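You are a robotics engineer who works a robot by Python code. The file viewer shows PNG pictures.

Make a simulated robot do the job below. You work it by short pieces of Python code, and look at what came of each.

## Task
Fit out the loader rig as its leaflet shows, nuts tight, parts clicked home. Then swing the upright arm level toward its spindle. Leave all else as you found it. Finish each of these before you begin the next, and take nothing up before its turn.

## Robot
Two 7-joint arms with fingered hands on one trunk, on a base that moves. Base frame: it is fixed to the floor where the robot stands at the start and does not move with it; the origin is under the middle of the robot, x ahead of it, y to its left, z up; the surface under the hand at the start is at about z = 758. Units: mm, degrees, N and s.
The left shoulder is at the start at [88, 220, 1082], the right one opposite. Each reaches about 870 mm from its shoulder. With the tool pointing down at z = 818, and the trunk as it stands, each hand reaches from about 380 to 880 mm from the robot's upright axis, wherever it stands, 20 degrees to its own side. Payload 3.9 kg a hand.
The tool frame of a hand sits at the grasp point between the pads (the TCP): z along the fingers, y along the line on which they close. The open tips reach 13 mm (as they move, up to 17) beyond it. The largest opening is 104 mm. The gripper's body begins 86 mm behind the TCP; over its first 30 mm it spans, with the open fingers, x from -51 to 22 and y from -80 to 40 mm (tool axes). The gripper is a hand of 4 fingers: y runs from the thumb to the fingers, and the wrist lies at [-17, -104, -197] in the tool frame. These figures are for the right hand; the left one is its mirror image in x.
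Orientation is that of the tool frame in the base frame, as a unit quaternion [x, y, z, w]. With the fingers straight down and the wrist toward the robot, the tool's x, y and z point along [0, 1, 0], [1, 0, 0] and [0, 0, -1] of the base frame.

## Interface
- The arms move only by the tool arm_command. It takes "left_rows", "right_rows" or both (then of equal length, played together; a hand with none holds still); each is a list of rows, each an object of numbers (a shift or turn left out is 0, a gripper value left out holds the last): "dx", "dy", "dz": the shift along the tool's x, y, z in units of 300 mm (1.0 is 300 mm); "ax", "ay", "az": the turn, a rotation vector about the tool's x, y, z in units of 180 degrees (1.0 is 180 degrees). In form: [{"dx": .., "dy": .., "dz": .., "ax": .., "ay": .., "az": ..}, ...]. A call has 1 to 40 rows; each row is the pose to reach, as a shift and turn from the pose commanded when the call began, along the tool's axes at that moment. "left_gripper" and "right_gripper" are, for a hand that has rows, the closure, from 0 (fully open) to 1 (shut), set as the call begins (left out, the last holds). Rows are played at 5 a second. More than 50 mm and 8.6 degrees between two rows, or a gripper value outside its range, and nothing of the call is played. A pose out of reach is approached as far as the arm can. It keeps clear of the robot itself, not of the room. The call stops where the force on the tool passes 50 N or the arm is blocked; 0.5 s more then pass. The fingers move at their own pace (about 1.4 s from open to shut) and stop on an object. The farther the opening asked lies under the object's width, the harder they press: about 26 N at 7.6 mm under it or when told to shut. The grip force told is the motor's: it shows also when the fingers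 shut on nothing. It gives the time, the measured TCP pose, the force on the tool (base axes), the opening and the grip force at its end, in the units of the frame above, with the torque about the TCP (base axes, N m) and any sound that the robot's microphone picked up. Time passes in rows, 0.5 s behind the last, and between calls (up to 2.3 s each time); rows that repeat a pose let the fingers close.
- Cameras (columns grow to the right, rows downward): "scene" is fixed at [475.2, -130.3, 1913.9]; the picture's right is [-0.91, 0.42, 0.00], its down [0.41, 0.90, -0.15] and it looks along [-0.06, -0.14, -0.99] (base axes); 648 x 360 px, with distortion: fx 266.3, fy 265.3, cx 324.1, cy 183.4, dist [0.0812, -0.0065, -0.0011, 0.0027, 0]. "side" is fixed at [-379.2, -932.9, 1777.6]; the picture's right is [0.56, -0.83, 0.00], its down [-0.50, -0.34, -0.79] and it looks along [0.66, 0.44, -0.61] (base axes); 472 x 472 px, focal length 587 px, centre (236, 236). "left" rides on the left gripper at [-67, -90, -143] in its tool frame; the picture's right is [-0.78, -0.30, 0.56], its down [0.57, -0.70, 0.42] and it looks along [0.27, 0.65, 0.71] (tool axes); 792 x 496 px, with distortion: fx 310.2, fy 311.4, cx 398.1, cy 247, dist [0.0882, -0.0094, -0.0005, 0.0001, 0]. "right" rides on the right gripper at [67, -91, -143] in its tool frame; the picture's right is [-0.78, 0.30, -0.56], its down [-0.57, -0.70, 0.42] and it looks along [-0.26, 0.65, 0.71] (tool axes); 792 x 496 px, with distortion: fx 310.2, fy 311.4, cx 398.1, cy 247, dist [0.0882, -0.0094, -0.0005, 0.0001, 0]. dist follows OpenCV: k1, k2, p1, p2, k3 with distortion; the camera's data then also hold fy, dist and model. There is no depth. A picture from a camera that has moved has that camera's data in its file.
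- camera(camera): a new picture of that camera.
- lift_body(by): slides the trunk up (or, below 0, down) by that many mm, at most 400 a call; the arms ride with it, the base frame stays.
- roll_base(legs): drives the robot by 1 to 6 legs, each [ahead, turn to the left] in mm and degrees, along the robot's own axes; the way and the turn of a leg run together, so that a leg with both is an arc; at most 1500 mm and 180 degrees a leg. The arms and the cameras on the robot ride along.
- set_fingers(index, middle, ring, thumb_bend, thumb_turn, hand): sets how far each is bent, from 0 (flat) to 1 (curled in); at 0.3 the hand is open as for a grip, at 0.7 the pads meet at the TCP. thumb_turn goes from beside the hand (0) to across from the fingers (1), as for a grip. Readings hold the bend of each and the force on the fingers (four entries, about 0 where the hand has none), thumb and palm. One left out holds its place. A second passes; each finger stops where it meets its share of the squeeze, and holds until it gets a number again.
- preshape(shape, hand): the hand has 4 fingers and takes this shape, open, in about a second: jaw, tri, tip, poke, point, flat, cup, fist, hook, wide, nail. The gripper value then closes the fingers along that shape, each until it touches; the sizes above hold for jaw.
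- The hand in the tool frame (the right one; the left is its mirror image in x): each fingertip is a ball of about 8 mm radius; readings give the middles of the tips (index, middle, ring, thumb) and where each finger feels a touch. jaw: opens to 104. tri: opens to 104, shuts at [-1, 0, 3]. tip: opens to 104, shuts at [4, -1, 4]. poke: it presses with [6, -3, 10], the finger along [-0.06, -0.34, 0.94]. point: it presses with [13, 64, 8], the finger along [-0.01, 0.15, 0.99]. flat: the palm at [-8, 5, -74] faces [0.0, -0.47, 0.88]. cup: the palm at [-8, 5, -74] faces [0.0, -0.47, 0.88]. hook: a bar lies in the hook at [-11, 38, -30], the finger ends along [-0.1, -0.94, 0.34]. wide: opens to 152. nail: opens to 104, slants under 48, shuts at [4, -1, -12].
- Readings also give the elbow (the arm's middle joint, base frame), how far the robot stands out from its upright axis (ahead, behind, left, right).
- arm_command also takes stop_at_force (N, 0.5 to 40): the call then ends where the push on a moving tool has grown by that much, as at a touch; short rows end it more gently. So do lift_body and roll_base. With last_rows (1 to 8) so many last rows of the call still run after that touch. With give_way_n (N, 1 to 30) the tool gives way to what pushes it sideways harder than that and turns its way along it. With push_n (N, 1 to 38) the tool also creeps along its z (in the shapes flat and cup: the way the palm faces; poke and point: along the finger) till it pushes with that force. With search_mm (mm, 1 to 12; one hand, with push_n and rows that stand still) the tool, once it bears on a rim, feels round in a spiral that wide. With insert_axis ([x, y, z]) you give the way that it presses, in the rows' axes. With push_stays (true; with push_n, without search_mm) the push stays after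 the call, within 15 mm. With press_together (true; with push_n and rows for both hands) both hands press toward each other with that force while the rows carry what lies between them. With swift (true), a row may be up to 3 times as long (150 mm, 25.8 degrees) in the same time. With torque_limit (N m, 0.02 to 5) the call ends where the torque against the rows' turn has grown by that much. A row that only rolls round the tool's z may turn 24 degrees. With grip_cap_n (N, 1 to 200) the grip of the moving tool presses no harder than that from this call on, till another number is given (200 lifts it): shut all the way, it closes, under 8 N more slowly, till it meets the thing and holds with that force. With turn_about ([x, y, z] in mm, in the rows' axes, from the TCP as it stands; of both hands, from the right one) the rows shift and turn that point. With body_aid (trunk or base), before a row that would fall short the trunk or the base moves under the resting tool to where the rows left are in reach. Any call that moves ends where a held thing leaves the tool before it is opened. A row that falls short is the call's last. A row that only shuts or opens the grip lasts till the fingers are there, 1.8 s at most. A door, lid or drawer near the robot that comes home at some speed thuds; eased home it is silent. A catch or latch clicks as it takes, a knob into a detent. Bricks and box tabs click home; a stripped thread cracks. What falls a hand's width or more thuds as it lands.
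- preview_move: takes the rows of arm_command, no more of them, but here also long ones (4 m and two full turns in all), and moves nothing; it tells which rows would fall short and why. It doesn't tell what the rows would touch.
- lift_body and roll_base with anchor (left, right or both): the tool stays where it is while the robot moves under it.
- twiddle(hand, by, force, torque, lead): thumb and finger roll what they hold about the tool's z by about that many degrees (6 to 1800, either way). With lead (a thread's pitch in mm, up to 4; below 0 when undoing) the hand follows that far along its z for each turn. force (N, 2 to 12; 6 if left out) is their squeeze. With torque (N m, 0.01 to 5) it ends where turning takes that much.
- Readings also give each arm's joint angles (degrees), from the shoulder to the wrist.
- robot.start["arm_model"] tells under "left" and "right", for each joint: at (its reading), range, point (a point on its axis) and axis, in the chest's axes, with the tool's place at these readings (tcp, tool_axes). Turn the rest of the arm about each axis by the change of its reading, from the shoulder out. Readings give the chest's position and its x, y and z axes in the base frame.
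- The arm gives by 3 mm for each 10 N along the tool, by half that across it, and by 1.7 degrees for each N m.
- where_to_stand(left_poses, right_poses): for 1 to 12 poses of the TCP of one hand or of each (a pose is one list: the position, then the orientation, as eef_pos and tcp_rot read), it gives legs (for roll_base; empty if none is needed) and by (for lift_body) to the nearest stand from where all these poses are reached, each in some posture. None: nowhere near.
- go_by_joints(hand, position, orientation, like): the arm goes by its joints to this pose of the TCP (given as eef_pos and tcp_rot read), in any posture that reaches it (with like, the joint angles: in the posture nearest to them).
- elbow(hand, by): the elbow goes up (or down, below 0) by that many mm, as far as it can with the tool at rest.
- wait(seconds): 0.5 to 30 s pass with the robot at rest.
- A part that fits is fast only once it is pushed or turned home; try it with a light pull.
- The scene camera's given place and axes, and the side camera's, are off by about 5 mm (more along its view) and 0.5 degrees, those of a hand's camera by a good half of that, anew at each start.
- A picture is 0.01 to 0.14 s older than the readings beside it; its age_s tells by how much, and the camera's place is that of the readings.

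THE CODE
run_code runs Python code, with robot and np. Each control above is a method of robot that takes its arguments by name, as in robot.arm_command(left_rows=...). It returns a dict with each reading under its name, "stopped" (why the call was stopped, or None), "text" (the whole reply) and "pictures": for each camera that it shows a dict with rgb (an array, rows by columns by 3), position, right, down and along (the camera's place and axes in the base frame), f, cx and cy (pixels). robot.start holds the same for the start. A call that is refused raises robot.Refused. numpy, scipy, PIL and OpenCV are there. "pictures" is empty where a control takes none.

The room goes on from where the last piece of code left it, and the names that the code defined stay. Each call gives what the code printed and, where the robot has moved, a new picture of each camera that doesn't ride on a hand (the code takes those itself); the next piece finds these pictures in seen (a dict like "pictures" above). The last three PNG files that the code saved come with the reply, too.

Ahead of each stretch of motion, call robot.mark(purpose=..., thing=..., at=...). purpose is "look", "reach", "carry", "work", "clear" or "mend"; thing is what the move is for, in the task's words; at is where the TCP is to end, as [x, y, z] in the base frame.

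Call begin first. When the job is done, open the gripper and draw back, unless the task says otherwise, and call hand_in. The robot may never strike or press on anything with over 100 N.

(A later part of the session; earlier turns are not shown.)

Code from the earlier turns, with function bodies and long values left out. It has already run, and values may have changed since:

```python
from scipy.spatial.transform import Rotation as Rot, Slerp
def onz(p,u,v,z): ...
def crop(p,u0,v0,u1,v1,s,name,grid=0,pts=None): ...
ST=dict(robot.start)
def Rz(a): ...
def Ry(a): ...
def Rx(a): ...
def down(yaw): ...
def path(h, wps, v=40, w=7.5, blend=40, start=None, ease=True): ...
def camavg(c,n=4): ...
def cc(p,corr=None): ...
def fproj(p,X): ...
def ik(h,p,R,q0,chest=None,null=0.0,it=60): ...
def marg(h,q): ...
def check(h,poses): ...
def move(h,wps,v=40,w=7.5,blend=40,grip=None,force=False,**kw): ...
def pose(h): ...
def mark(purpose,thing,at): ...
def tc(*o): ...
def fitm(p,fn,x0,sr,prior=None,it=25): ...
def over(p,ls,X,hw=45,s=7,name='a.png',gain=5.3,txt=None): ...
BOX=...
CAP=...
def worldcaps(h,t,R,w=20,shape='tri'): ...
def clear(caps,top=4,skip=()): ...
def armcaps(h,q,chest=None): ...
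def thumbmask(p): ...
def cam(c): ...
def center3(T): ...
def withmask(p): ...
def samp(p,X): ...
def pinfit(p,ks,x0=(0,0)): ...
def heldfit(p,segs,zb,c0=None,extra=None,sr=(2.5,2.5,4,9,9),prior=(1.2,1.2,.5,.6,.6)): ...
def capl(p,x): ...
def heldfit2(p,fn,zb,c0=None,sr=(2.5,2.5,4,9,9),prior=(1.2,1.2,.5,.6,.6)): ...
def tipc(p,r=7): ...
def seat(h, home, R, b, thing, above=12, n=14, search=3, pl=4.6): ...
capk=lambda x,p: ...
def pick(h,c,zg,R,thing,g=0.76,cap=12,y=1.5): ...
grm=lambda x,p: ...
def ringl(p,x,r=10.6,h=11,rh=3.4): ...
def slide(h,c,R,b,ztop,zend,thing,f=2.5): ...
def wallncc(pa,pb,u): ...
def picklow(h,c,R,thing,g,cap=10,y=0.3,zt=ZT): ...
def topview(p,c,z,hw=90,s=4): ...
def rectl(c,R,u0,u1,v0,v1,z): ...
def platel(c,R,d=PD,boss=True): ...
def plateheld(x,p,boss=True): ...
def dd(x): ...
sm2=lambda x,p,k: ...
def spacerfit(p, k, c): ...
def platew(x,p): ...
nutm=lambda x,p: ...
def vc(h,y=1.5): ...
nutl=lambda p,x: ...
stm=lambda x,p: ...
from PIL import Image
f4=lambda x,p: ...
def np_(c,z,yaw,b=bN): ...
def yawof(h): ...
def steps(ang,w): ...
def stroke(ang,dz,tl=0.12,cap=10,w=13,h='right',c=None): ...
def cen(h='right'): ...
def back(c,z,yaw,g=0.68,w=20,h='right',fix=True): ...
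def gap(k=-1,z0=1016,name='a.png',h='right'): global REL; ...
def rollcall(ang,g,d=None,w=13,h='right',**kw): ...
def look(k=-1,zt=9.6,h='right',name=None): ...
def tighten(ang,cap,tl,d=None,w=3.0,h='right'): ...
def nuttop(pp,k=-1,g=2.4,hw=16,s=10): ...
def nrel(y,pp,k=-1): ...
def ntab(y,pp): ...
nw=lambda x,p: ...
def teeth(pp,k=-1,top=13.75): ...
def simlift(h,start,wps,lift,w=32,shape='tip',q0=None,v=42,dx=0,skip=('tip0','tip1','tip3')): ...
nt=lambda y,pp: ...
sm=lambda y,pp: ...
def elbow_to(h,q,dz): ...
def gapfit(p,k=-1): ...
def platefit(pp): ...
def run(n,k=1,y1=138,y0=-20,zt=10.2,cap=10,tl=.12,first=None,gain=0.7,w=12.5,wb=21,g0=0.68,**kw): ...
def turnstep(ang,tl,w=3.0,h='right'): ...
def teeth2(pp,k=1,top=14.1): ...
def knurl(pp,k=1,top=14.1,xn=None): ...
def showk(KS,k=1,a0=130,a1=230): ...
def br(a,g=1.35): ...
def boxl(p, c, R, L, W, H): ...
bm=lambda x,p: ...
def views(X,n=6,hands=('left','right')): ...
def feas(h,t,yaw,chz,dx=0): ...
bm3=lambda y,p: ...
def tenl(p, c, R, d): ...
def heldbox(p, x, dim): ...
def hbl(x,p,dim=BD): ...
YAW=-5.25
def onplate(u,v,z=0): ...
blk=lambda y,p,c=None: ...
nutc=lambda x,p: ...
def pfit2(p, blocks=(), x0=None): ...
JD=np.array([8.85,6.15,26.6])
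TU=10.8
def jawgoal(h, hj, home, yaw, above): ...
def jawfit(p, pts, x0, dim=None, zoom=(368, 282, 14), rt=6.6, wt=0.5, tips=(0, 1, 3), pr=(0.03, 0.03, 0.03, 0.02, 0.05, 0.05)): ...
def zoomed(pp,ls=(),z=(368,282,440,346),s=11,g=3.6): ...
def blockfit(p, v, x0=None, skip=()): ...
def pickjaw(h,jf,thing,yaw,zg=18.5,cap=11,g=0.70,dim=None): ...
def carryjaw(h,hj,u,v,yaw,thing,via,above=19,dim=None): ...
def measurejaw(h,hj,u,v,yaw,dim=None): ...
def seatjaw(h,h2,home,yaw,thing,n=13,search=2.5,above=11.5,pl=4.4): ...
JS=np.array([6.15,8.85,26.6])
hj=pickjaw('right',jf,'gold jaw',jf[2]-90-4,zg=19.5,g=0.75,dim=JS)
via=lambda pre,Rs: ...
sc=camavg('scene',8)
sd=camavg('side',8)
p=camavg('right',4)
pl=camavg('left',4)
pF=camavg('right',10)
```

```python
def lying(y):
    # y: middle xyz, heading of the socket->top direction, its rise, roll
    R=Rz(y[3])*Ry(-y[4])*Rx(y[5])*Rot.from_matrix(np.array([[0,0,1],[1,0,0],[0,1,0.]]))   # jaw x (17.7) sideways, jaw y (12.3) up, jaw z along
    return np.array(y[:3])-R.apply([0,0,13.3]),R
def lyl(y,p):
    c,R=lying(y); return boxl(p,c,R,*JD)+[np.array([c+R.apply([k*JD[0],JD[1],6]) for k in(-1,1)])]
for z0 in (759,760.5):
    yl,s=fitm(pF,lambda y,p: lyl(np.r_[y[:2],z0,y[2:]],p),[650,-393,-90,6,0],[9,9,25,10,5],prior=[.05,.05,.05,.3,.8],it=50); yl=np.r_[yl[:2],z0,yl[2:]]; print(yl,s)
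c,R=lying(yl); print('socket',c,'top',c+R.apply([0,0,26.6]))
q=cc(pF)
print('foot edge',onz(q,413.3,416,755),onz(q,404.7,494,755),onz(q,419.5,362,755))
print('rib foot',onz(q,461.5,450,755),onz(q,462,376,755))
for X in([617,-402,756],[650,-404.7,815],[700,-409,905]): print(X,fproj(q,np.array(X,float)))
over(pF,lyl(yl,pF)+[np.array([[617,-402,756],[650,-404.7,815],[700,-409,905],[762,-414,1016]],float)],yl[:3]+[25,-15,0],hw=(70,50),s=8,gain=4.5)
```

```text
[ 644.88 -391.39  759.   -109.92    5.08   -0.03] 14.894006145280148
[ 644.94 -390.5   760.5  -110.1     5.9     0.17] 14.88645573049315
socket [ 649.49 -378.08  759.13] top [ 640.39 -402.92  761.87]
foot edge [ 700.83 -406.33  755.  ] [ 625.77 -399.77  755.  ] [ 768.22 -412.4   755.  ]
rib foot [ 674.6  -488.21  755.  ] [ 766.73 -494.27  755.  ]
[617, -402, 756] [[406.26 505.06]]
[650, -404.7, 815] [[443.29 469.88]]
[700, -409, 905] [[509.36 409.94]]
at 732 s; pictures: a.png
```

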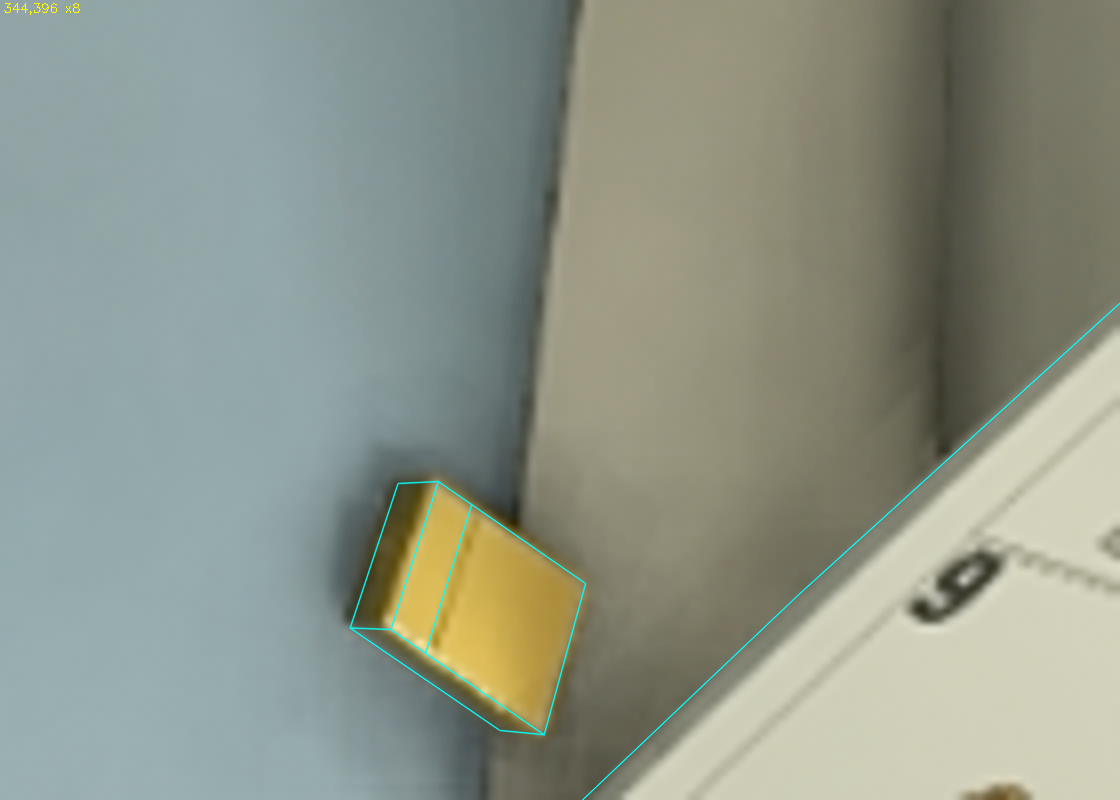

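```python
SB=np.array([617,-402,756.]); ST_=np.array([762,-414,1016.]); se1=(ST_-SB)/np.linalg.norm(ST_-SB); se2=np.array([-.087,-.996,0]); se2-=se1*(se2@se1); se2/=np.linalg.norm(se2)
def sheetd(caps):
    out=[]
    for a,b,r,n in caps:
        X=a+(b-a)*np.linspace(0,1,12)[:,None]-SB; s1=np.clip(X@se1,0,298); s2=np.clip(X@se2,0,420)
        out.append((round(np.linalg.norm(X-s1[:,None]*se1-s2[:,None]*se2,axis=1).min()-r),n))
    return sorted(out)[:2]
def pinchpose(h,c,psi,lean,a=15,tx=4.5):
    # c: pinch centre; psi: heading of the pinch line; lean>0: index side down
    s=1 if h=='right' else -1; Rl=Rot.from_euler('xyz',[tx,0,-a*s],degrees=True)
    R=down(psi)*Ry(-lean*s)*Rl.inv(); return np.array(c,float)-R.apply([3.5*s,-.5,3.2]),R
def test(h,t,R,q0,w=30,dx=0,lift=0,skip=()):
    ch=np.array(ST['chest position'])+[dx,0,lift]; q,e,ps=ik(h,t,R,q0,ch,null=1,it=60); caps=armcaps(h,q,ch)+worldcaps(h,t,R,w,'tip')
    print('  q',np.round(q).astype(int).tolist(),'e %.0f m %d'%(e,marg(h,q).min()),clear([c for c in caps if c[3] not in('tip0','tip3')],3,skip),sheetd(caps)); return q
q0=np.array(ST['right_joint angles'])
for th in(30,40,50):
    print('retrieve',th); t,R=pinchpose('right',[645.7,-389,760.5],-20,th); q1=test('right',t,R,q0)
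for psi,c in((-20,[690,-200]),(0,[690,-150]),(20,[690,-150]),(40,[670,-150]),(60,[660,-150]),(85,[660,-150])):
    print('regrip',psi,c); t,R=pinchpose('right',[*c,760.5],psi,35); q2=test('right',t,R,q1)
    for th in(-45,):
        t,R=pinchpose('right',[*c,760.5],psi,th); q3=test('right',t,R,q2)
for u in(-TU,TU):
  for th in(45,):
    for dx,lift in((0,0),(0,120),(50,0)):
        print('place',u,th,dx,lift); t,R=pinchpose('right',onplate(u,29.2,28.2+19),YAW+90,th); test('right',t,R,[60,50,-50,110,80,-70,-20],18,dx,lift)
```

```text
retrieve 30
  q [49, 55, -74, 84, 18, -83, 81] e 0 m 32 [('f2', 'leaf', -11), ('f1', 'leaf', 3), ('tip2', 'leaf', 5)] [(-11, 'f2'), (-9, 'f2')]
retrieve 40
  q [51, 50, -78, 78, 15, -88, 77] e 0 m 26 [('f2', 'leaf', -13), ('f1', 'leaf', 9), ('tip2', 'leaf', 9)] [(-9, 'f2'), (-7, 'f2')]
retrieve 50
  q [51, 44, -80, 70, 10, -93, 72] e 0 m 22 [('f2', 'leaf', -4), ('th', 'table', 7), ('f0', 'table', 12)] [(0, 'f2'), (2, 'f2')]
regrip -20 [690, -200]
  q [58, 19, -72, 54, 12, -93, 76] e 0 m 21 [('wrist', 'ears', -35), ('fore', 'ears', -35), ('fore', 'col', -34)] [(180, 'f2'), (182, 'f2')]
  q [20, 37, -31, 89, 23, -41, 91] e 0 m 54 [('f2', 'table', -10), ('tip2', 'table', 2), ('f0', 'table', 6)] [(107, 'palm'), (112, 'f2')]
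regrip 0 [690, -150]
  q [54, 24, -73, 68, 4, -86, 69] e 0 m 29 [('wrist', 'ears', -40), ('wrist', 'col', -40), ('wrist', 'shelf', -37)] [(232, 'f2'), (234, 'f2')]
  q [31, 44, -42, 84, 53, -34, 65] e 0 m 59 [('f2', 'table', -10), ('tip2', 'table', 2), ('f0', 'table', 6)] [(120, 'wrist'), (126, 'hub')]
regrip 20 [690, -150]
  q [50, 35, -73, 82, -1, -70, 61] e 0 m 44 [('wrist', 'ears', -40), ('fore', 'ears', -35), ('wrist', 'col', -27)] [(236, 'f2'), (236, 'f2')]
  q [41, 40, -38, 68, 89, -45, 19] e 0 m 63 [('f2', 'table', -10), ('tip2', 'table', 2), ('f0', 'table', 6)] [(73, 'wrist'), (75, 'wrist')]
regrip 40 [670, -150]
  q [46, 48, -75, 93, -4, -53, 55] e 0 m 50 [('cam', 'ears', -18), ('wrist', 'ears', 8), ('th', 'table', 12)] [(231, 'f2'), (231, 'th')]
  q [51, 32, -34, 46, 100, -65, -11] e 0 m 43 [('f2', 'table', -10), ('tip2', 'table', 2), ('f0', 'table', 6)] [(45, 'wrist'), (47, 'wrist')]
regrip 60 [660, -150]
  q [46, 57, -77, 95, -7, -29, 50] e 0 m 48 [('cam', 'red', 5), ('th', 'table', 12), ('f0', 'table', 13)] [(214, 'hub'), (214, 'wrist')]
  q [74, 27, -147, 22, 60, 84, 116] e 178 m 0 [('f2', 'table', -10), ('tip2', 'table', 2), ('f0', 'table', 6)] [(40, 'wrist'), (45, 'fore')]
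regrip 85 [660, -150]
  q [48, 60, -78, 83, -23, 7, 56] e 0 m 60 [('fore', 'nose', -24), ('fore', 'spindle', -17), ('wrist', 'nose', -9)] [(143, 'wrist'), (148, 'fore')]
  q [81, 25, -147, 26, 65, 102, 99] e 271 m 0 [('f2', 'table', -10), ('tip2', 'table', 2), ('f0', 'table', 6)] [(87, 'wrist'), (92, 'fore')]
place -10.8 45 0 0
  q [47, 59, -42, 143, 35, -61, 5] e 0 m 0 [('th', 'w2', 11), ('f0', 'blueT', 16), ('f0', 'blue', 22)] [(386, 'elbow'), (391, 'fore')]
place -10.8 45 0 120
  q [32, 56, -53, 138, 11, -50, 6] e 0 m 5 [('th', 'w2', 11), ('f0', 'blueT', 16), ('f0', 'blue', 22)] [(435, 'fore'), (440, 'th')]
place -10.8 45 50 0
  q [37, 51, -36, 144, 30, -73, 2] e 68 m 0 [('th', 'w2', 11), ('f0', 'blueT', 16), ('f0', 'blue', 22)] [(331, 'elbow'), (339, 'upper')]
place 10.8 45 0 0
  q [48, 59, -43, 139, 37, -59, 3] e 0 m 4 [('th', 'w2', 5), ('th', 'w1', 11), ('f0', 'blueT', 15)] [(385, 'fore'), (386, 'elbow')]
place 10.8 45 0 120
  q [34, 55, -52, 135, 14, -48, 4] e 0 m 9 [('th', 'w2', 5), ('th', 'w1', 11), ('f0', 'blueT', 15)] [(426, 'fore'), (428, 'th')]
place 10.8 45 50 0
  q [42, 56, -38, 144, 33, -67, 4] e 37 m 0 [('th', 'w2', 5), ('th', 'w1', 11), ('f0', 'blueT', 15)] [(339, 'elbow'), (346, 'fore')]
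at 732 s; pictures: none, as the robot has not moved
```

```python
def handclear(h,t,R,w):
    caps=worldcaps(h,t,R,w,'tip'); c=clear([c for c in caps if c[3] not in('tip0','tip3')],1,('leaf',))[0]; s=sheetd(caps)[0]; return min(c[2],s[0]),c,s
c0,Rj=lying(yl); res=[]
for along in(6,8):
  c=c0+Rj.apply([0,0,along]); c[2]=761
  for psi in(-30,-20,-10,0):
    for th in(35,40,45,50,55):
      for tx in(-6,0,4.5,10):
        t,R=pinchpose('right',c,psi,th,tx=tx); m,a,b=handclear('right',t,R,28); res.append((m,along,psi,th,tx,a,b))
res.sort(key=lambda a:-a[0])
for r_ in res[:10]: print(r_)
print([r_ for r_ in res if r_[2]==-20 and r_[4]==4.5])
```

```text
(9, 6, 0, 50, -6, ('f0', 'table', 9), (9, 'f2'))
(8, 6, -20, 55, -6, ('f0', 'table', 8), (9, 'f2'))
(7, 6, -30, 55, -6, ('f0', 'table', 8), (7, 'f2'))
(7, 6, -10, 50, -6, ('f0', 'table', 9), (7, 'f2'))
(7, 6, -10, 50, 0, ('cam', 'base', 9), (7, 'f2'))
(7, 6, -10, 55, -6, ('cam', 'base', 7), (11, 'f2'))
(7, 6, 0, 50, 0, ('cam', 'base', 7), (8, 'f2'))
(7, 8, -20, 55, -6, ('f0', 'table', 8), (7, 'f2'))
(7, 8, 0, 50, -6, ('f0', 'table', 9), (7, 'f2'))
(6, 6, -30, 50, 10, ('th', 'table', 6), (6, 'f2'))
[(6, 6, -20, 50, 4.5, ('th', 'table', 8), (6, 'f2')), (4, 8, -20, 50, 4.5, ('th', 'table', 8), (4, 'f2')), (2, 6, -20, 55, 4.5, ('cam', 'table', 2), (10, 'f2')), (2, 8, -20, 55, 4.5, ('cam', 'table', 2), (8, 'f2')), (1, 6, -20, 45, 4.5, ('th', 'table', 10), (1, 'f2')), (-1, 8, -20, 45, 4.5, ('th', 'table', 10), (-1, 'f2')), (-4, 6, -20, 40, 4.5, ('th', 'table', 11), (-4, 'f2')), (-5, 8, -20, 40, 4.5, ('th', 'table', 11), (-5, 'f2')), (-8, 6, -20, 35, 4.5, ('th', 'table', 13), (-8, 'f2')), (-10, 8, -20, 35, 4.5, ('th', 'table', 13), (-10, 'f2'))]
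at 732 s; pictures: none, as the robot has not moved
```

```python
def ev2(h,t,R,q0,dx=0,w=28):
    ch=np.array(ST['chest position'])+[dx,0,0]; q,e,ps=ik(h,t,R,q0,ch,null=1,it=30); ac=armcaps(h,q,ch); caps=ac+worldcaps(h,t,R,w,'tip')
    c=clear([c for c in caps if c[3] not in('tip0','tip3')],1,('table','leaf'))[0]; c2=clear(ac,1,('leaf',))[0]; s=sheetd(caps)[0]
    return q,(-99 if e>1 else min(c[2],c2[2],s[0])),marg(h,q).min(),(c[:2] if c[2]<s[0] else ('sheet',s[1]))
res=[]
for dx in(0,55):
 for x_ in(690,730,770):
  for y_ in(-280,-230,-180):
    for psi in(-10,10,30,50):
        q=np.array([55,45,-70,75,10,-80,70.]); ms=[];mm=[];who=[]
        for th,z in((50,761),(10,761),(-27,761),(15,771),(58,771)):
            t,R=pinchpose('right',[x_,y_,z],psi,th); q,c,m,w_=ev2('right',t,R,q,dx); ms.append(c); mm.append(m); who.append(w_)
        res.append((min(ms),round(min(mm)),dx,x_,y_,psi,who[int(np.argmin(ms))],int(np.argmin(ms))))
res.sort(key=lambda a:-min(a[0],a[1]*2))
for r_ in res[:14]: print(r_)
print([r_ for r_ in res if r_[2]==0][:4])
for th in(-20,-25,-30,55,60,65):
    t,R=pinchpose('right',[700,-200,761 if th<0 else 771],0,th); print(th,clear([c for c in worldcaps('right',t,R,28,'tip') if c[3] not in('tip0','tip3')],3,[k for k in list(BOX)+list(CAP) if k!='table']))
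```

```text
(0, 41, 0, 770, -280, 10, ('sheet', 'wrist'), 2)
(0, 39, 55, 770, -280, 10, ('sheet', 'wrist'), 2)
(-9, 41, 0, 730, -280, 10, ('cam', 'base'), 4)
(-9, 33, 55, 730, -280, 10, ('cam', 'base'), 4)
(-9, 53, 55, 770, -230, 30, ('cam', 'base'), 4)
(-10, 53, 0, 690, -280, 30, ('cam', 'base'), 4)
(-10, 15, 0, 690, -230, 50, ('cam', 'base'), 4)
(-10, 29, 0, 730, -280, -10, ('fore', 'ears'), 4)
(-10, 41, 55, 690, -280, 30, ('cam', 'base'), 4)
(-11, 50, 55, 730, -180, 50, ('wrist', 'red'), 4)
(-11, 29, 55, 770, -280, -10, ('fore', 'spindle'), 2)
(-13, 36, 55, 770, -230, 10, ('wrist', 'ears'), 4)
(-14, 38, 0, 770, -230, 10, ('fore', 'ears'), 4)
(-15, 50, 0, 690, -230, 30, ('wrist', 'red'), 4)
[(0, 41, 0, 770, -280, 10, ('sheet', 'wrist'), 2), (-9, 41, 0, 730, -280, 10, ('cam', 'base'), 4), (-10, 53, 0, 690, -280, 30, ('cam', 'base'), 4), (-10, 15, 0, 690, -230, 50, ('cam', 'base'), 4)]
-20 [('f0', 'table', 11), ('f2', 'table', 14), ('th', 'table', 20)]
-25 [('f2', 'table', 10), ('f0', 'table', 10), ('tip2', 'table', 19)]
-30 [('f2', 'table', 5), ('f0', 'table', 10), ('tip2', 'table', 15)]
55 [('cam', 'table', 12), ('th', 'table', 16), ('f0', 'table', 21)]
60 [('cam', 'table', -3), ('th', 'table', 14), ('f0', 'table', 20)]
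65 [('cam', 'table', -18), ('th', 'table', 12), ('f0', 'table', 19)]
at 732 s; pictures: none, as the robot has not moved
```

```python
def search(leans,psis,xs_,ys_,dxs=(0,55)):
    res=[]
    for dx in dxs:
     for x_ in xs_:
      for y_ in ys_:
        for psi in psis:
            q=np.array([55,45,-70,75,10,-80,70.]); ms=[];mm=[];who=[]
            for th,z in leans:
                t,R=pinchpose('right',[x_,y_,z],psi,th); q,c,m,w_=ev2('right',t,R,q,dx); ms.append(c); mm.append(m); who.append(w_)
            res.append((min(ms),round(min(mm)),dx,x_,y_,psi,who[int(np.argmin(ms))],int(np.argmin(ms))))
    res.sort(key=lambda a:-min(a[0],a[1]*2))
    for r_ in res[:7]: print(r_)
    print('dx0',[r_ for r_ in res if r_[2]==0][:4]); return res
ra=search(((40,761),(-28,761)),(0,15,30,45),(690,730,770),(-280,-240,-200))
rb=search(((50,771),(0,771)),(15,30,45,60),(690,730,770),(-320,-280,-240,-200))
```

```text
(18, 39, 0, 770, -240, 15, ('wrist', 'ears'), 0)
(15, 43, 0, 770, -280, 0, ('sheet', 'wrist'), 1)
(15, 48, 55, 770, -240, 15, ('fore', 'spindle'), 0)
(12, 48, 0, 690, -280, 15, ('fore', 'spindle'), 1)
(12, 41, 0, 730, -240, 30, ('sheet', 'wrist'), 1)
(11, 50, 0, 730, -240, 15, ('cam', 'ears'), 0)
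(9, 43, 55, 730, -240, 15, ('fore', 'spindle'), 0)
dx0 [(18, 39, 0, 770, -240, 15, ('wrist', 'ears'), 0), (15, 43, 0, 770, -280, 0, ('sheet', 'wrist'), 1), (12, 48, 0, 690, -280, 15, ('fore', 'spindle'), 1), (12, 41, 0, 730, -240, 30, ('sheet', 'wrist'), 1)]
(27, 55, 0, 770, -280, 15, ('cam', 'base'), 0)
(15, 59, 0, 770, -240, 30, ('cam', 'base'), 0)
(13, 51, 0, 770, -200, 45, ('cam', 'base'), 0)
(12, 56, 0, 770, -320, 15, ('fore', 'nose'), 0)
(11, 52, 0, 730, -320, 15, ('fore', 'nose'), 0)
(10, 47, 0, 690, -320, 15, ('fore', 'spindle'), 1)
(8, 63, 0, 730, -280, 30, ('fore', 'nose'), 0)
dx0 [(27, 55, 0, 770, -280, 15, ('cam', 'base'), 0), (15, 59, 0, 770, -240, 30, ('cam', 'base'), 0), (13, 51, 0, 770, -200, 45, ('cam', 'base'), 0), (12, 56, 0, 770, -320, 15, ('fore', 'nose'), 0)]
at 732 s; pictures: none, as the robot has not moved
```

```python
def seqsim(h,legs,dx=0,lift=0,null=0,q0=None,w=28,verbose=True):
    ch=np.array(ST['chest position'])+[dx,0,lift]; q=np.array(ST[h+'_joint angles'] if q0 is None else q0); t,R=pose(h); cur=(t+[dx,0,lift],R); out=[]
    for name,wps in legs:
        ps=path(h,wps,v=30,w=9,blend=15,start=cur,ease=False); cur=wps[-1]; wa=(999,);wh=(999,);mm=999;em=0
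        for tt,RR in ps:
            q,e,_=ik(h,tt,RR,q,ch,null=null,it=16 if null else 30); em=max(em,e); mm=min(mm,marg(h,q).min()); ac=armcaps(h,q,ch); hc=worldcaps(h,tt,RR,w,'tip')
            a=clear(ac,1,('leaf',))[0]; s=sheetd(ac)[0]; wa=min(wa,(a[2],a[0],a[1]),(s[0],s[1],'sheet'))
            a=clear([c for c in hc if c[3] not in('tip0','tip3')],1,('leaf','table'))[0]; s=sheetd(hc)[0]; wh=min(wh,(a[2],a[0],a[1]),(s[0],s[1],'sheet'))
        out.append((name,wa,wh,round(mm),round(em)))
        if verbose: print('  ',name,'arm',wa,'hand',wh,'m %d e %d'%(mm,em),np.round(q).astype(int).tolist())
    return out
cR=c0+Rj.apply([0,0,6.5]); cR[2]=761
def plan(A,psiA,B,psiB):
    P=lambda c,z,psi,th: pinchpose('right',[c[0],c[1],z],psi,th)
    g=pinchpose('right',cR,-16,51,tx=-1); off=np.array([14,38,22.])
    return [('fetch',[(g[0]+off*2.5+[0,0,30],g[1]),(g[0]+off,g[1]),g]),('lay',[(g[0]+off*.7,g[1]),P(A,785,psiA,42),P(A,761,psiA,40)]),('swing',[P(A,763,psiA,-28)]),('stand',[P(A,785,psiA,0),P(B,780,psiB,48),P(B,772,psiB,48)]),('up',[P(B,775,psiB,0)])]
for dx,lift in((0,0),(55,0),(55,60),(90,100)):
    for null in(0,1):
        print(dx,lift,null); seqsim('right',plan([770,-250],12,[775,-280],15),dx,lift,null)
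```

```text
0 0 0
   fetch arm (-6, 'wrist', 'top') hand (6, 'f2', 'sheet') m 14 e 0 [61, 44, -93, 71, 23, -92, 75]
   lay arm (22, 'wrist', 'ears') hand (28, 'f2', 'sheet') m 21 e 0 [66, 35, -95, 59, 15, -59, 71]
   swing arm (22, 'wrist', 'sheet') hand (35, 'hub', 'sheet') m 43 e 0 [62, 42, -67, 45, 102, -35, 15]
   stand arm (43, 'wrist', 'base') hand (36, 'cam', 'base') m 39 e 0 [71, 37, -107, 60, 14, -58, 75]
   up arm (55, 'fore', 'nose') hand (57, 'cam', 'base') m 42 e 0 [72, 50, -96, 63, 62, -26, 55]
0 0 1
   fetch arm (-4, 'wrist', 'top') hand (6, 'f2', 'sheet') m 16 e 0 [61, 44, -94, 71, 24, -91, 76]
   lay arm (18, 'wrist', 'ears') hand (28, 'f2', 'sheet') m 21 e 0 [59, 33, -83, 57, 8, -60, 64]
   swing arm (22, 'wrist', 'sheet') hand (35, 'hub', 'sheet') m 43 e 0 [56, 38, -50, 45, 86, -40, 16]
   stand arm (34, 'fore', 'spindle') hand (36, 'cam', 'base') m 53 e 0 [56, 34, -78, 56, -2, -59, 60]
   up arm (27, 'fore', 'spindle') hand (57, 'cam', 'base') m 57 e 0 [53, 43, -58, 60, 48, -41, 37]
55 0 0
   fetch arm (-2, 'wrist', 'top') hand (6, 'f2', 'sheet') m 7 e 0 [58, 52, -93, 87, 21, -98, 80]
   lay arm (25, 'wrist', 'ears') hand (28, 'f2', 'sheet') m 14 e 0 [63, 44, -95, 78, 11, -68, 75]
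   swing arm (22, 'wrist', 'sheet') hand (35, 'hub', 'sheet') m 52 e 0 [61, 58, -80, 73, 94, -23, 36]
   stand arm (43, 'wrist', 'base') hand (36, 'cam', 'base') m 43 e 0 [68, 46, -104, 78, 8, -67, 76]
   up arm (42, 'fore', 'spindle') hand (57, 'cam', 'base') m 45 e 0 [67, 61, -94, 82, 45, -30, 69]
55 0 1
   fetch arm (0, 'wrist', 'top') hand (6, 'f2', 'sheet') m 9 e 0 [64, 53, -101, 88, 27, -97, 84]
   lay arm (24, 'wrist', 'ears') hand (28, 'f2', 'sheet') m 15 e 0 [59, 43, -87, 77, 7, -68, 70]
   swing arm (22, 'wrist', 'sheet') hand (35, 'hub', 'sheet') m 51 e 0 [50, 55, -61, 73, 82, -32, 35]
   stand arm (6, 'fore', 'spindle') hand (36, 'cam', 'base') m 47 e 0 [52, 44, -80, 75, -4, -68, 62]
   up arm (6, 'fore', 'spindle') hand (57, 'cam', 'base') m 51 e 0 [47, 55, -60, 80, 41, -43, 50]
55 60 0
   fetch arm (-1, 'wrist', 'top') hand (6, 'f2', 'sheet') m 11 e 0 [54, 45, -95, 76, 19, -93, 83]
   lay arm (27, 'wrist', 'ears') hand (28, 'f2', 'sheet') m 19 e 0 [60, 37, -98, 66, 8, -63, 80]
   swing arm (22, 'wrist', 'sheet') hand (35, 'hub', 'sheet') m 51 e 0 [61, 51, -86, 62, 107, -19, 23]
   stand arm (48, 'wrist', 'base') hand (36, 'cam', 'base') m 36 e 0 [66, 39, -110, 67, 8, -63, 83]
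   up arm (46, 'fore', 'spindle') hand (57, 'cam', 'base') m 39 e 0 [66, 55, -102, 72, 38, -22, 80]
55 60 1
   fetch arm (1, 'wrist', 'top') hand (6, 'f2', 'sheet') m 13 e 0 [55, 45, -97, 76, 20, -93, 84]
   lay arm (24, 'wrist', 'ears') hand (28, 'f2', 'sheet') m 19 e 0 [52, 35, -84, 64, 0, -63, 72]
   swing arm (22, 'wrist', 'sheet') hand (35, 'hub', 'sheet') m 56 e 0 [47, 47, -61, 62, 85, -29, 26]
   stand arm (29, 'fore', 'spindle') hand (36, 'cam', 'base') m 52 e 0 [47, 36, -78, 63, -11, -62, 66]
   up arm (28, 'fore', 'spindle') hand (57, 'cam', 'base') m 56 e 0 [43, 48, -59, 72, 37, -37, 49]
90 100 0
   fetch arm (-1, 'wrist', 'top') hand (6, 'f2', 'sheet') m 9 e 0 [50, 45, -97, 77, 17, -94, 88]
   lay arm (30, 'wrist', 'ears') hand (28, 'f2', 'sheet') m 18 e 0 [57, 37, -101, 68, 4, -65, 86]
   swing arm (22, 'wrist', 'sheet') hand (35, 'hub', 'sheet') m 27 e 0 [68, 50, -119, 66, 63, 8, 84]
   stand arm (44, 'fore', 'spindle') hand (36, 'cam', 'base') m 49 e 0 [53, 39, -98, 67, -4, -65, 80]
   up arm (43, 'fore', 'spindle') hand (57, 'cam', 'base') m 52 e 0 [52, 55, -88, 75, 27, -26, 79]
90 100 1
   fetch arm (2, 'wrist', 'top') hand (6, 'f2', 'sheet') m 11 e 0 [50, 45, -97, 77, 17, -94, 88]
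   lay arm (26, 'wrist', 'ears') hand (28, 'f2', 'sheet') m 18 e 0 [46, 35, -84, 66, -6, -64, 76]
   swing arm (22, 'wrist', 'sheet') hand (35, 'hub', 'sheet') m 55 e 0 [46, 51, -70, 67, 84, -20, 32]
   stand arm (34, 'fore', 'spindle') hand (36, 'cam', 'base') m 51 e 0 [41, 35, -76, 64, -17, -63, 69]
   up arm (34, 'fore', 'spindle') hand (57, 'cam', 'base') m 56 e 0 [37, 49, -59, 75, 28, -35, 55]
at 732 s; pictures: none, as the robot has not moved
```

```python
g=pinchpose('right',cR,-16,51,tx=-1); print(g[0],g[1].apply([0,0,1]))
cands={'a':[pinchpose('right',[700,-320,870],-10,28,tx=1),pinchpose('right',cR+[12,26,22],-16,50,tx=-1),g],
'b':[pinchpose('right',[700,-310,850],-5,30,tx=1),pinchpose('right',cR+[10,24,18],-14,49,tx=-1),g],
'c':[pinchpose('right',[705,-300,860],-5,22,tx=1),pinchpose('right',cR+[14,30,20],-12,47,tx=-1),g]}
for k,w_ in cands.items():
    print(k); seqsim('right',[('1',w_[:1]),('2',w_[1:2]),('3',w_[2:])])
    print(check('right',path('right',w_,v=35,w=7)))
```

```text
[ 646.99 -383.77  765.75] [-0.23 -0.74 -0.63]
a
   1 arm (46, 'wrist', 'pads') hand (54, 'f2', 'sheet') m 30 e 0 [64, 54, -75, 85, 30, -84, 69]
   2 arm (36, 'wrist', 'red') hand (31, 'f2', 'sheet') m 20 e 0 [61, 42, -88, 70, 22, -94, 72]
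   3 arm (26, 'fore', 'nose') hand (6, 'f2', 'sheet') m 21 e 0 [59, 44, -90, 70, 20, -92, 74]
True
b
   1 arm (39, 'wrist', 'pads') hand (62, 'cam', 'top') m 33 e 0 [63, 53, -77, 85, 27, -81, 68]
   2 arm (33, 'wrist', 'red') hand (29, 'f2', 'sheet') m 22 e 0 [60, 44, -87, 73, 20, -93, 72]
   3 arm (25, 'fore', 'nose') hand (6, 'f2', 'sheet') m 22 e 0 [58, 44, -88, 70, 20, -92, 73]
True
c
   1 arm (48, 'wrist', 'pads') hand (70, 'cam', 'top') m 37 e 0 [62, 55, -72, 87, 31, -78, 69]
   2 arm (37, 'wrist', 'red') hand (34, 'f2', 'sheet') m 23 e 0 [60, 45, -86, 75, 20, -91, 72]
   3 arm (25, 'fore', 'nose') hand (6, 'f2', 'sheet') m 22 e 0 [58, 44, -88, 70, 19, -92, 73]
True
at 732 s; pictures: scene, side
```

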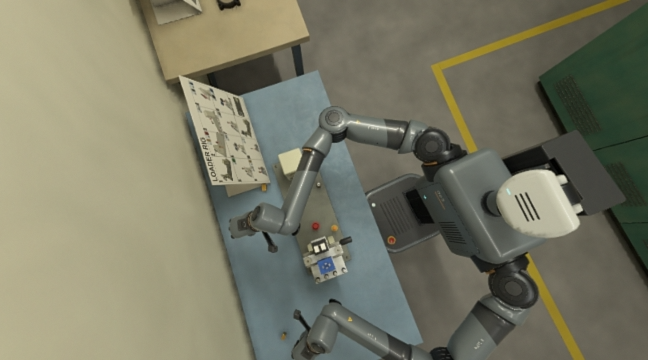

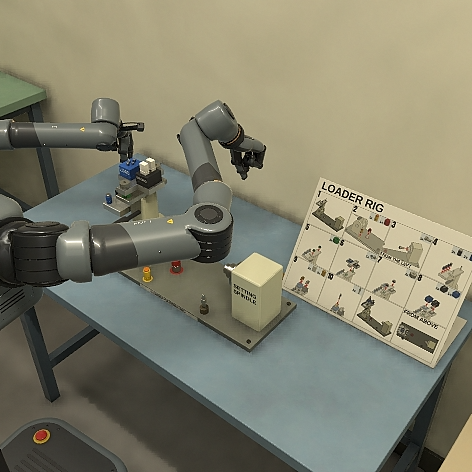

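```python
w_=cands['c']
mark('mend','gold jaw',g[0])
r=move('right',[pinchpose('right',[695,-318,835],-7,30,tx=1)],v=35,w=7,grip=0.70)
seqsim('right',[('2',w_[1:2]),('3',w_[2:])]); seqsim('right',[('2',w_[1:2]),('3',w_[2:])],null=1)
p=camavg('right',6); pG=p
yl2,s=fitm([pF,p],lyl,yl,[3,3,2,6,5,4],prior=[.1,.1,.3,.2,.3,.8],it=40); print(yl2,s)
yl3,s=fitm(p,lyl,yl2,[3,3,1,6,3,2],prior=[.1,.1,1,.2,.5,.8],it=40); print(yl3,s)
over(p,lyl(yl3,p)+[np.array([SB,SB+se1*60,SB+se1*150])],yl3[:3],hw=(80,65),s=6,gain=4.5)
```

```text
right pos [ 695.31 -319.    840.72] z [-0.041, -0.503, -0.863] yaw -19.4 F [0.3, 0.2, 0.5] w 30.8 gf 0.1 t 733.9
  q [61.0, 53.0, -77.0, 84.0, 26.0, -81.0, 70.0]
   2 arm (37, 'wrist', 'red') hand (34, 'f2', 'sheet') m 24 e 0 [59, 45, -86, 74, 20, -90, 72]
   3 arm (26, 'wrist', 'red') hand (6, 'f2', 'sheet') m 23 e 0 [58, 43, -89, 69, 19, -92, 73]
   2 arm (36, 'wrist', 'red') hand (34, 'f2', 'sheet') m 24 e 0 [58, 45, -85, 74, 19, -91, 71]
   3 arm (25, 'fore', 'nose') hand (6, 'f2', 'sheet') m 23 e 0 [56, 43, -85, 68, 17, -92, 71]
[ 644.76 -391.    759.97 -112.51    5.84   -0.01] 10.97421522510757
[ 637.3  -390.22  759.48 -111.17    5.72   -0.58] 11.468028071816237
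at 739 s; pictures: scene, side, a.png
```

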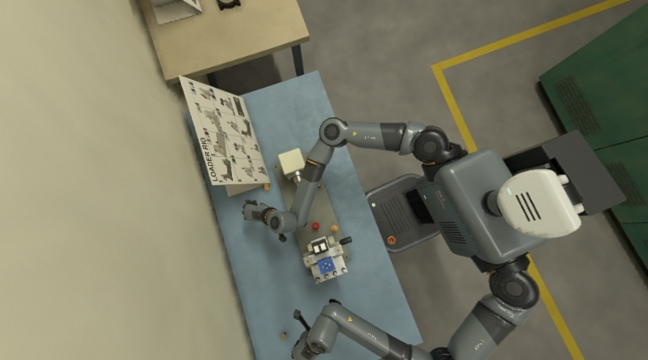

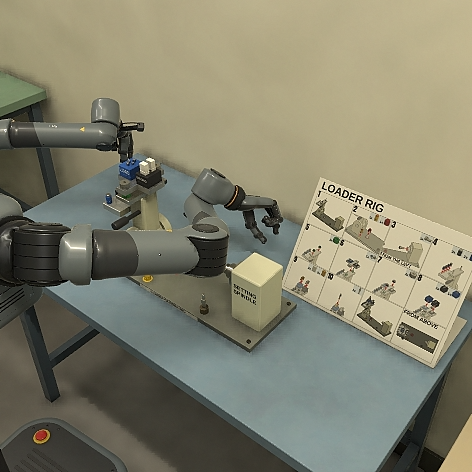

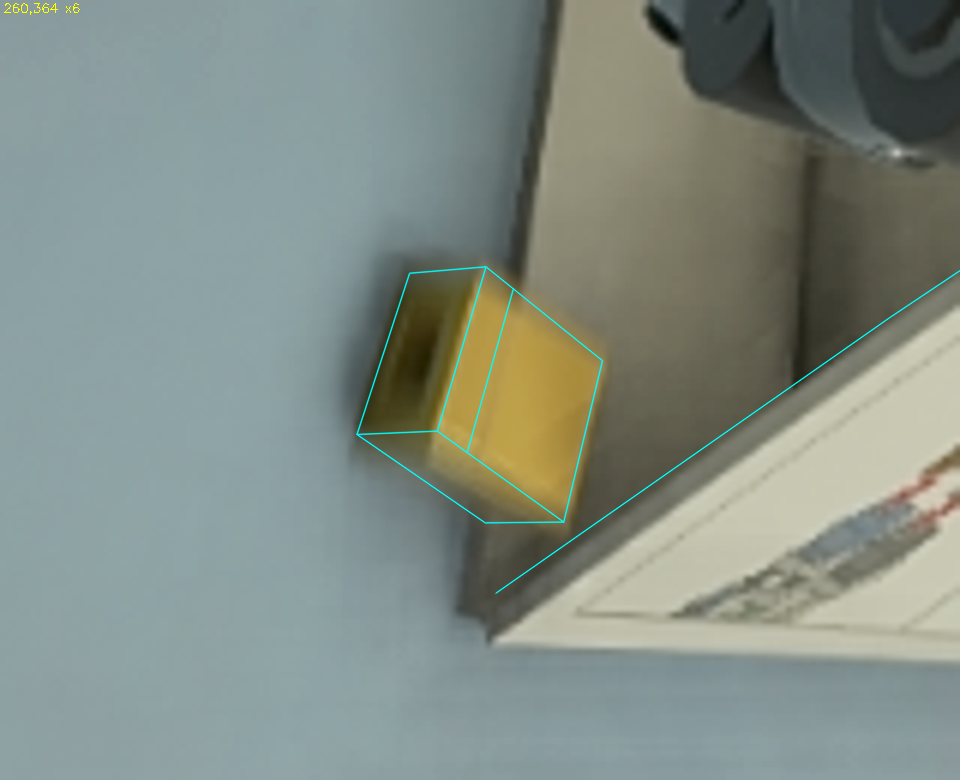

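```python
ims=[];y_=yl3
fr=[]
for i in range(3):
    pp=cam('right'); fr.append((pp,ST['clock']))
for pp,tc_ in fr:
    y_,s=fitm(pp,lyl,y_,[6,4,1,8,4,3],prior=[.05,.05,1,.1,.4,.6],it=30); print(tc_,y_,s)
    ims.append(over(pp,lyl(y_,pp),np.array([632,-392,760.]),hw=(45,45),s=5.5,gain=4.5,name=None))
Image.fromarray(np.hstack(ims)).save('a.png')
q=cc(pp); print('corner',onz(q,260+490/6,364+643/6,752),onz(q,260+457/6,364+608/6,752))
```

```text
733.9 [ 630.81 -388.98  759.52 -105.06    5.44   -0.67] 13.800036070856214
733.9 [ 630.31 -388.69  759.52 -104.2     5.22   -0.95] 13.787030837298532
733.9 [ 629.34 -389.14  759.59 -104.56    6.49   -0.22] 13.697870899193703
corner [ 611.19 -408.51  752.  ] [ 615.22 -400.49  752.  ]
at 743 s; pictures: a.png
```

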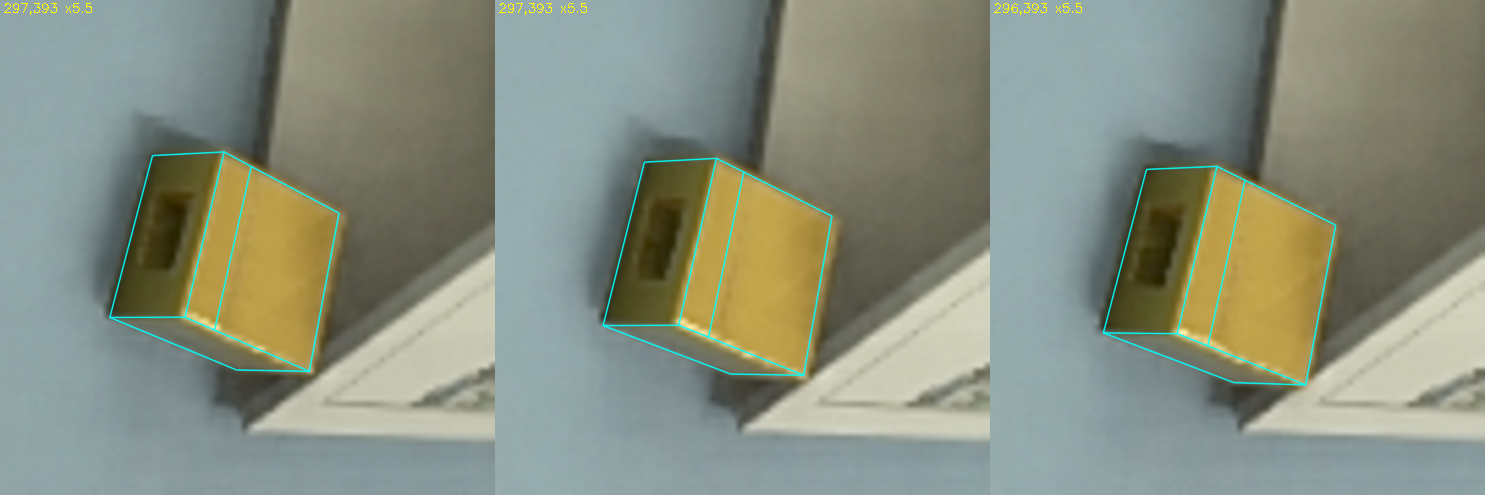

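```python
ims=[]
for i in range(6):
    pp=cam('right')
    y_,s=fitm(pp,lyl,y_,[6,4,1.2,10,6,5],prior=[.05,.05,.6,.1,.2,.4],it=25); print(y_,round(s,1))
    ims.append(over(pp,lyl(y_,pp),np.array([622,-392,760.]),hw=(45,40),s=5.5,gain=4.5,name=None))
Image.fromarray(np.vstack([np.hstack(ims[:3]),np.hstack(ims[3:])])).save('a.png')
```

```text
[ 627.64 -388.45  759.54 -104.55    6.32    0.23] 13.8
[ 627.6  -388.49  759.5  -104.44    5.69    0.48] 13.8
[ 628.42 -388.42  759.48 -102.13    5.17    1.79] 13.8
[ 628.3  -388.68  759.38 -102.04    5.34    2.55] 13.8
[ 628.37 -388.78  759.33 -102.01    5.41    2.63] 13.8
[ 628.34 -388.8   759.31 -101.93    5.52    2.97] 13.8
at 745 s; pictures: a.png
```

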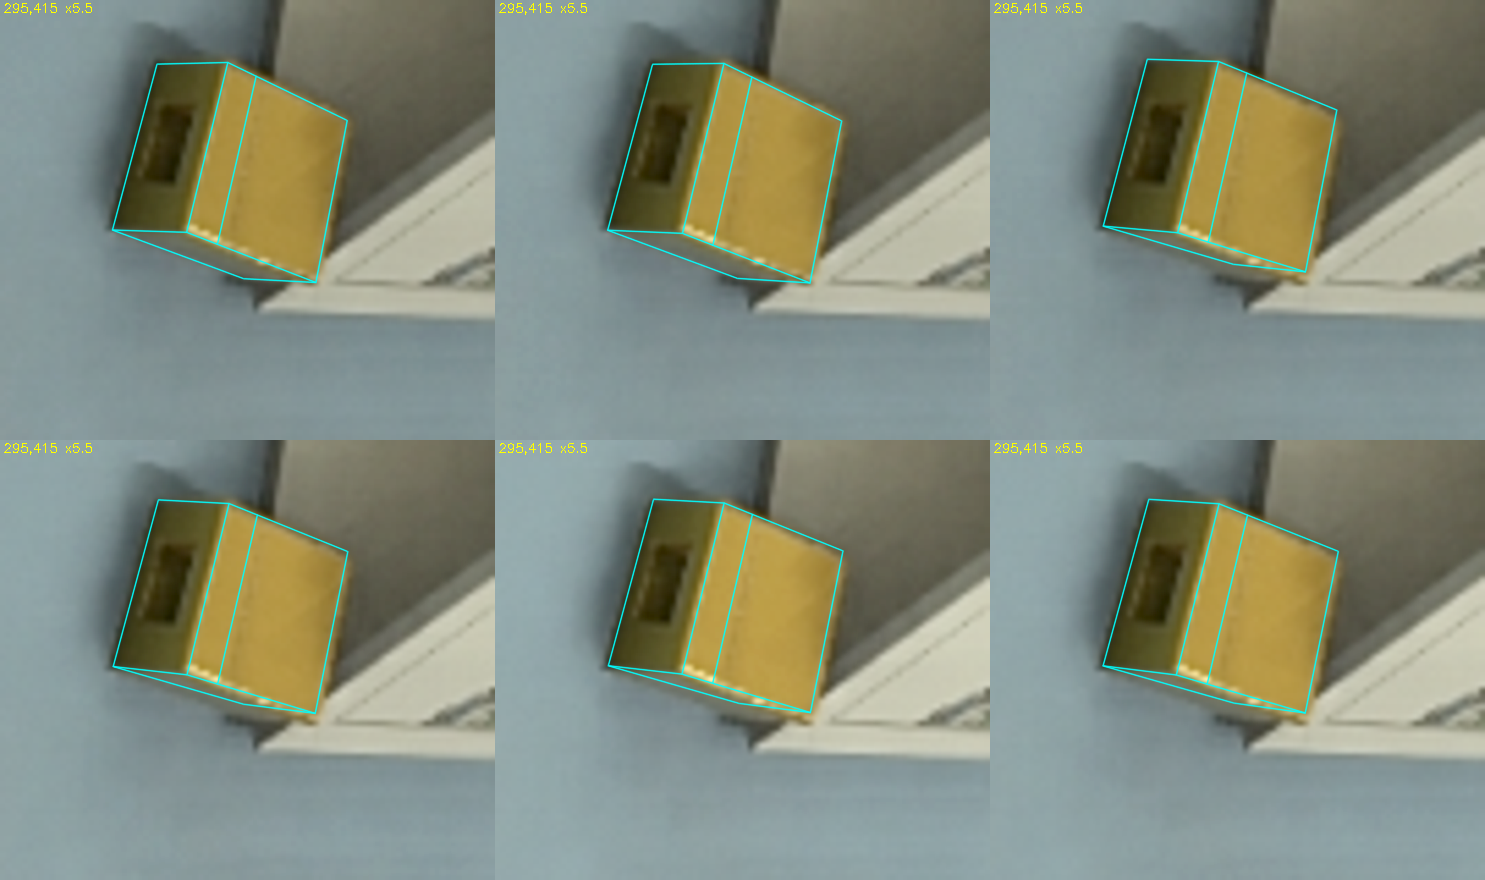

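```python
yl=np.array([627.6,-388.5,759.5,-104.5,5.7,0.3]); c0,Rj=lying(yl); print(c0)
SB=np.array([613,-405.5,754.]); ST_=np.array([762,-415,1016.]); se1=(ST_-SB)/np.linalg.norm(ST_-SB); se2=np.array([-.087,-.996,0]); se2-=se1*(se2@se1); se2/=np.linalg.norm(se2)
res=[]
for along in(7,9,12):
  c=c0+Rj.apply([0,0,along]); c[2]=761
  for psi in(-22,-14.5,-7):
    for th in(20,30,35,40,45,50):
      for tx in(-1,4.5):
        t,R=pinchpose('right',c,psi,th,tx=tx); m,a,b=handclear('right',t,R,28); res.append((m,along,psi,th,tx,a,b))
res.sort(key=lambda a:-a[0])
for r_ in res[:8]: print(r_)
for r_ in res:
    if r_[2]==-14.5 and r_[4]==-1 and r_[1]!=9: print(r_)
```

```text
[ 630.91 -375.69  758.18]
(9, 7, -22, 45, 4.5, ('th', 'table', 10), (9, 'f2'))
(9, 7, -22, 50, -1, ('th', 'table', 10), (9, 'f2'))
(9, 7, -14.5, 50, -1, ('cam', 'base', 9), (10, 'f2'))
(8, 9, -14.5, 50, -1, ('cam', 'base', 9), (8, 'f2'))
(7, 7, -22, 50, 4.5, ('cam', 'base', 7), (12, 'f2'))
(7, 7, -14.5, 45, 4.5, ('th', 'base', 7), (9, 'f2'))
(7, 7, -7, 45, -1, ('th', 'base', 8), (7, 'f2'))
(7, 7, -7, 50, -1, ('th', 'base', 7), (11, 'f2'))
(9, 7, -14.5, 50, -1, ('cam', 'base', 9), (10, 'f2'))
(6, 7, -14.5, 45, -1, ('f0', 'table', 11), (6, 'f2'))
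(6, 12, -14.5, 50, -1, ('cam', 'base', 9), (6, 'f2'))
(3, 7, -14.5, 40, -1, ('f0', 'table', 11), (3, 'f2'))
(3, 12, -14.5, 45, -1, ('th', 'base', 10), (3, 'f2'))
(0, 7, -14.5, 35, -1, ('f0', 'table', 12), (0, 'f2'))
(0, 12, -14.5, 40, -1, ('th', 'base', 11), (0, 'f2'))
(-1, 12, -14.5, 30, -1, ('f0', 'table', 12), (-1, 'f2'))
(-1, 12, -14.5, 35, -1, ('f0', 'table', 12), (-1, 'f2'))
(-2, 7, -14.5, 30, -1, ('f0', 'table', 12), (-2, 'f2'))
(-2, 12, -14.5, 20, -1, ('f0', 'table', 12), (-2, 'f1'))
(-3, 7, -14.5, 20, -1, ('f0', 'table', 12), (-3, 'f2'))
at 745 s; pictures: none, as the robot has not moved
```

```python
cR=c0+Rj.apply([0,0,8]); cR[2]=761.3
g=pinchpose('right',cR,-16,49,tx=0.5); pre=pinchpose('right',cR+[8,22,17],-15,48,tx=0.5)
seqsim('right',[('2',[pre]),('3',[g])]); seqsim('right',[('2',[pre]),('3',[g])],null=1)
mark('mend','gold jaw',g[0])
r=move('right',[(pre[0]+[14,8,14],pinchpose('right',cR,-13,44,tx=.5)[1]),pre],v=22,w=5,blend=10,grip=0.71)
seqsim('right',[('3',[g])])
p=camavg('right',6)
yl3,s=fitm(p,lyl,yl,[3,3,2,4,3,2],prior=[.1,.3,.3,.3,.5,.8],it=40); print(yl3,s)
over(p,lyl(yl3,p)+[np.array([SB,SB+se1*60,SB+se1*150])],yl3[:3]+[10,10,15],hw=(130,100),s=4,gain=4.5)
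```

```text
2 arm (25, 'wrist', 'red') hand (25, 'th', 'base') m 20 e 0 [58, 47, -87, 79, 19, -94, 75]
   3 arm (23, 'wrist', 'red') hand (9, 'f2', 'sheet') m 22 e 0 [56, 48, -88, 78, 18, -93, 76]
   2 arm (24, 'wrist', 'red') hand (25, 'th', 'base') m 20 e 0 [57, 47, -85, 79, 17, -95, 74]
   3 arm (22, 'wrist', 'red') hand (9, 'f2', 'sheet') m 21 e 0 [54, 48, -85, 77, 16, -93, 75]
right pos [ 635.44 -361.82  781.58] z [-0.182, -0.718, -0.672] yaw -24.9 F [0.0, 0.3, -0.8] w 30.8 gf 0.1 t 746.9
  q [57.0, 48.0, -85.0, 80.0, 18.0, -95.0, 75.0]
   3 arm (22, 'wrist', 'red') hand (9, 'f2', 'sheet') m 21 e 0 [55, 48, -86, 77, 17, -93, 75]
[ 627.23 -387.57  758.95 -103.51    5.73    0.41] 11.924546252069613
at 747 s; pictures: scene, side, a.png
```

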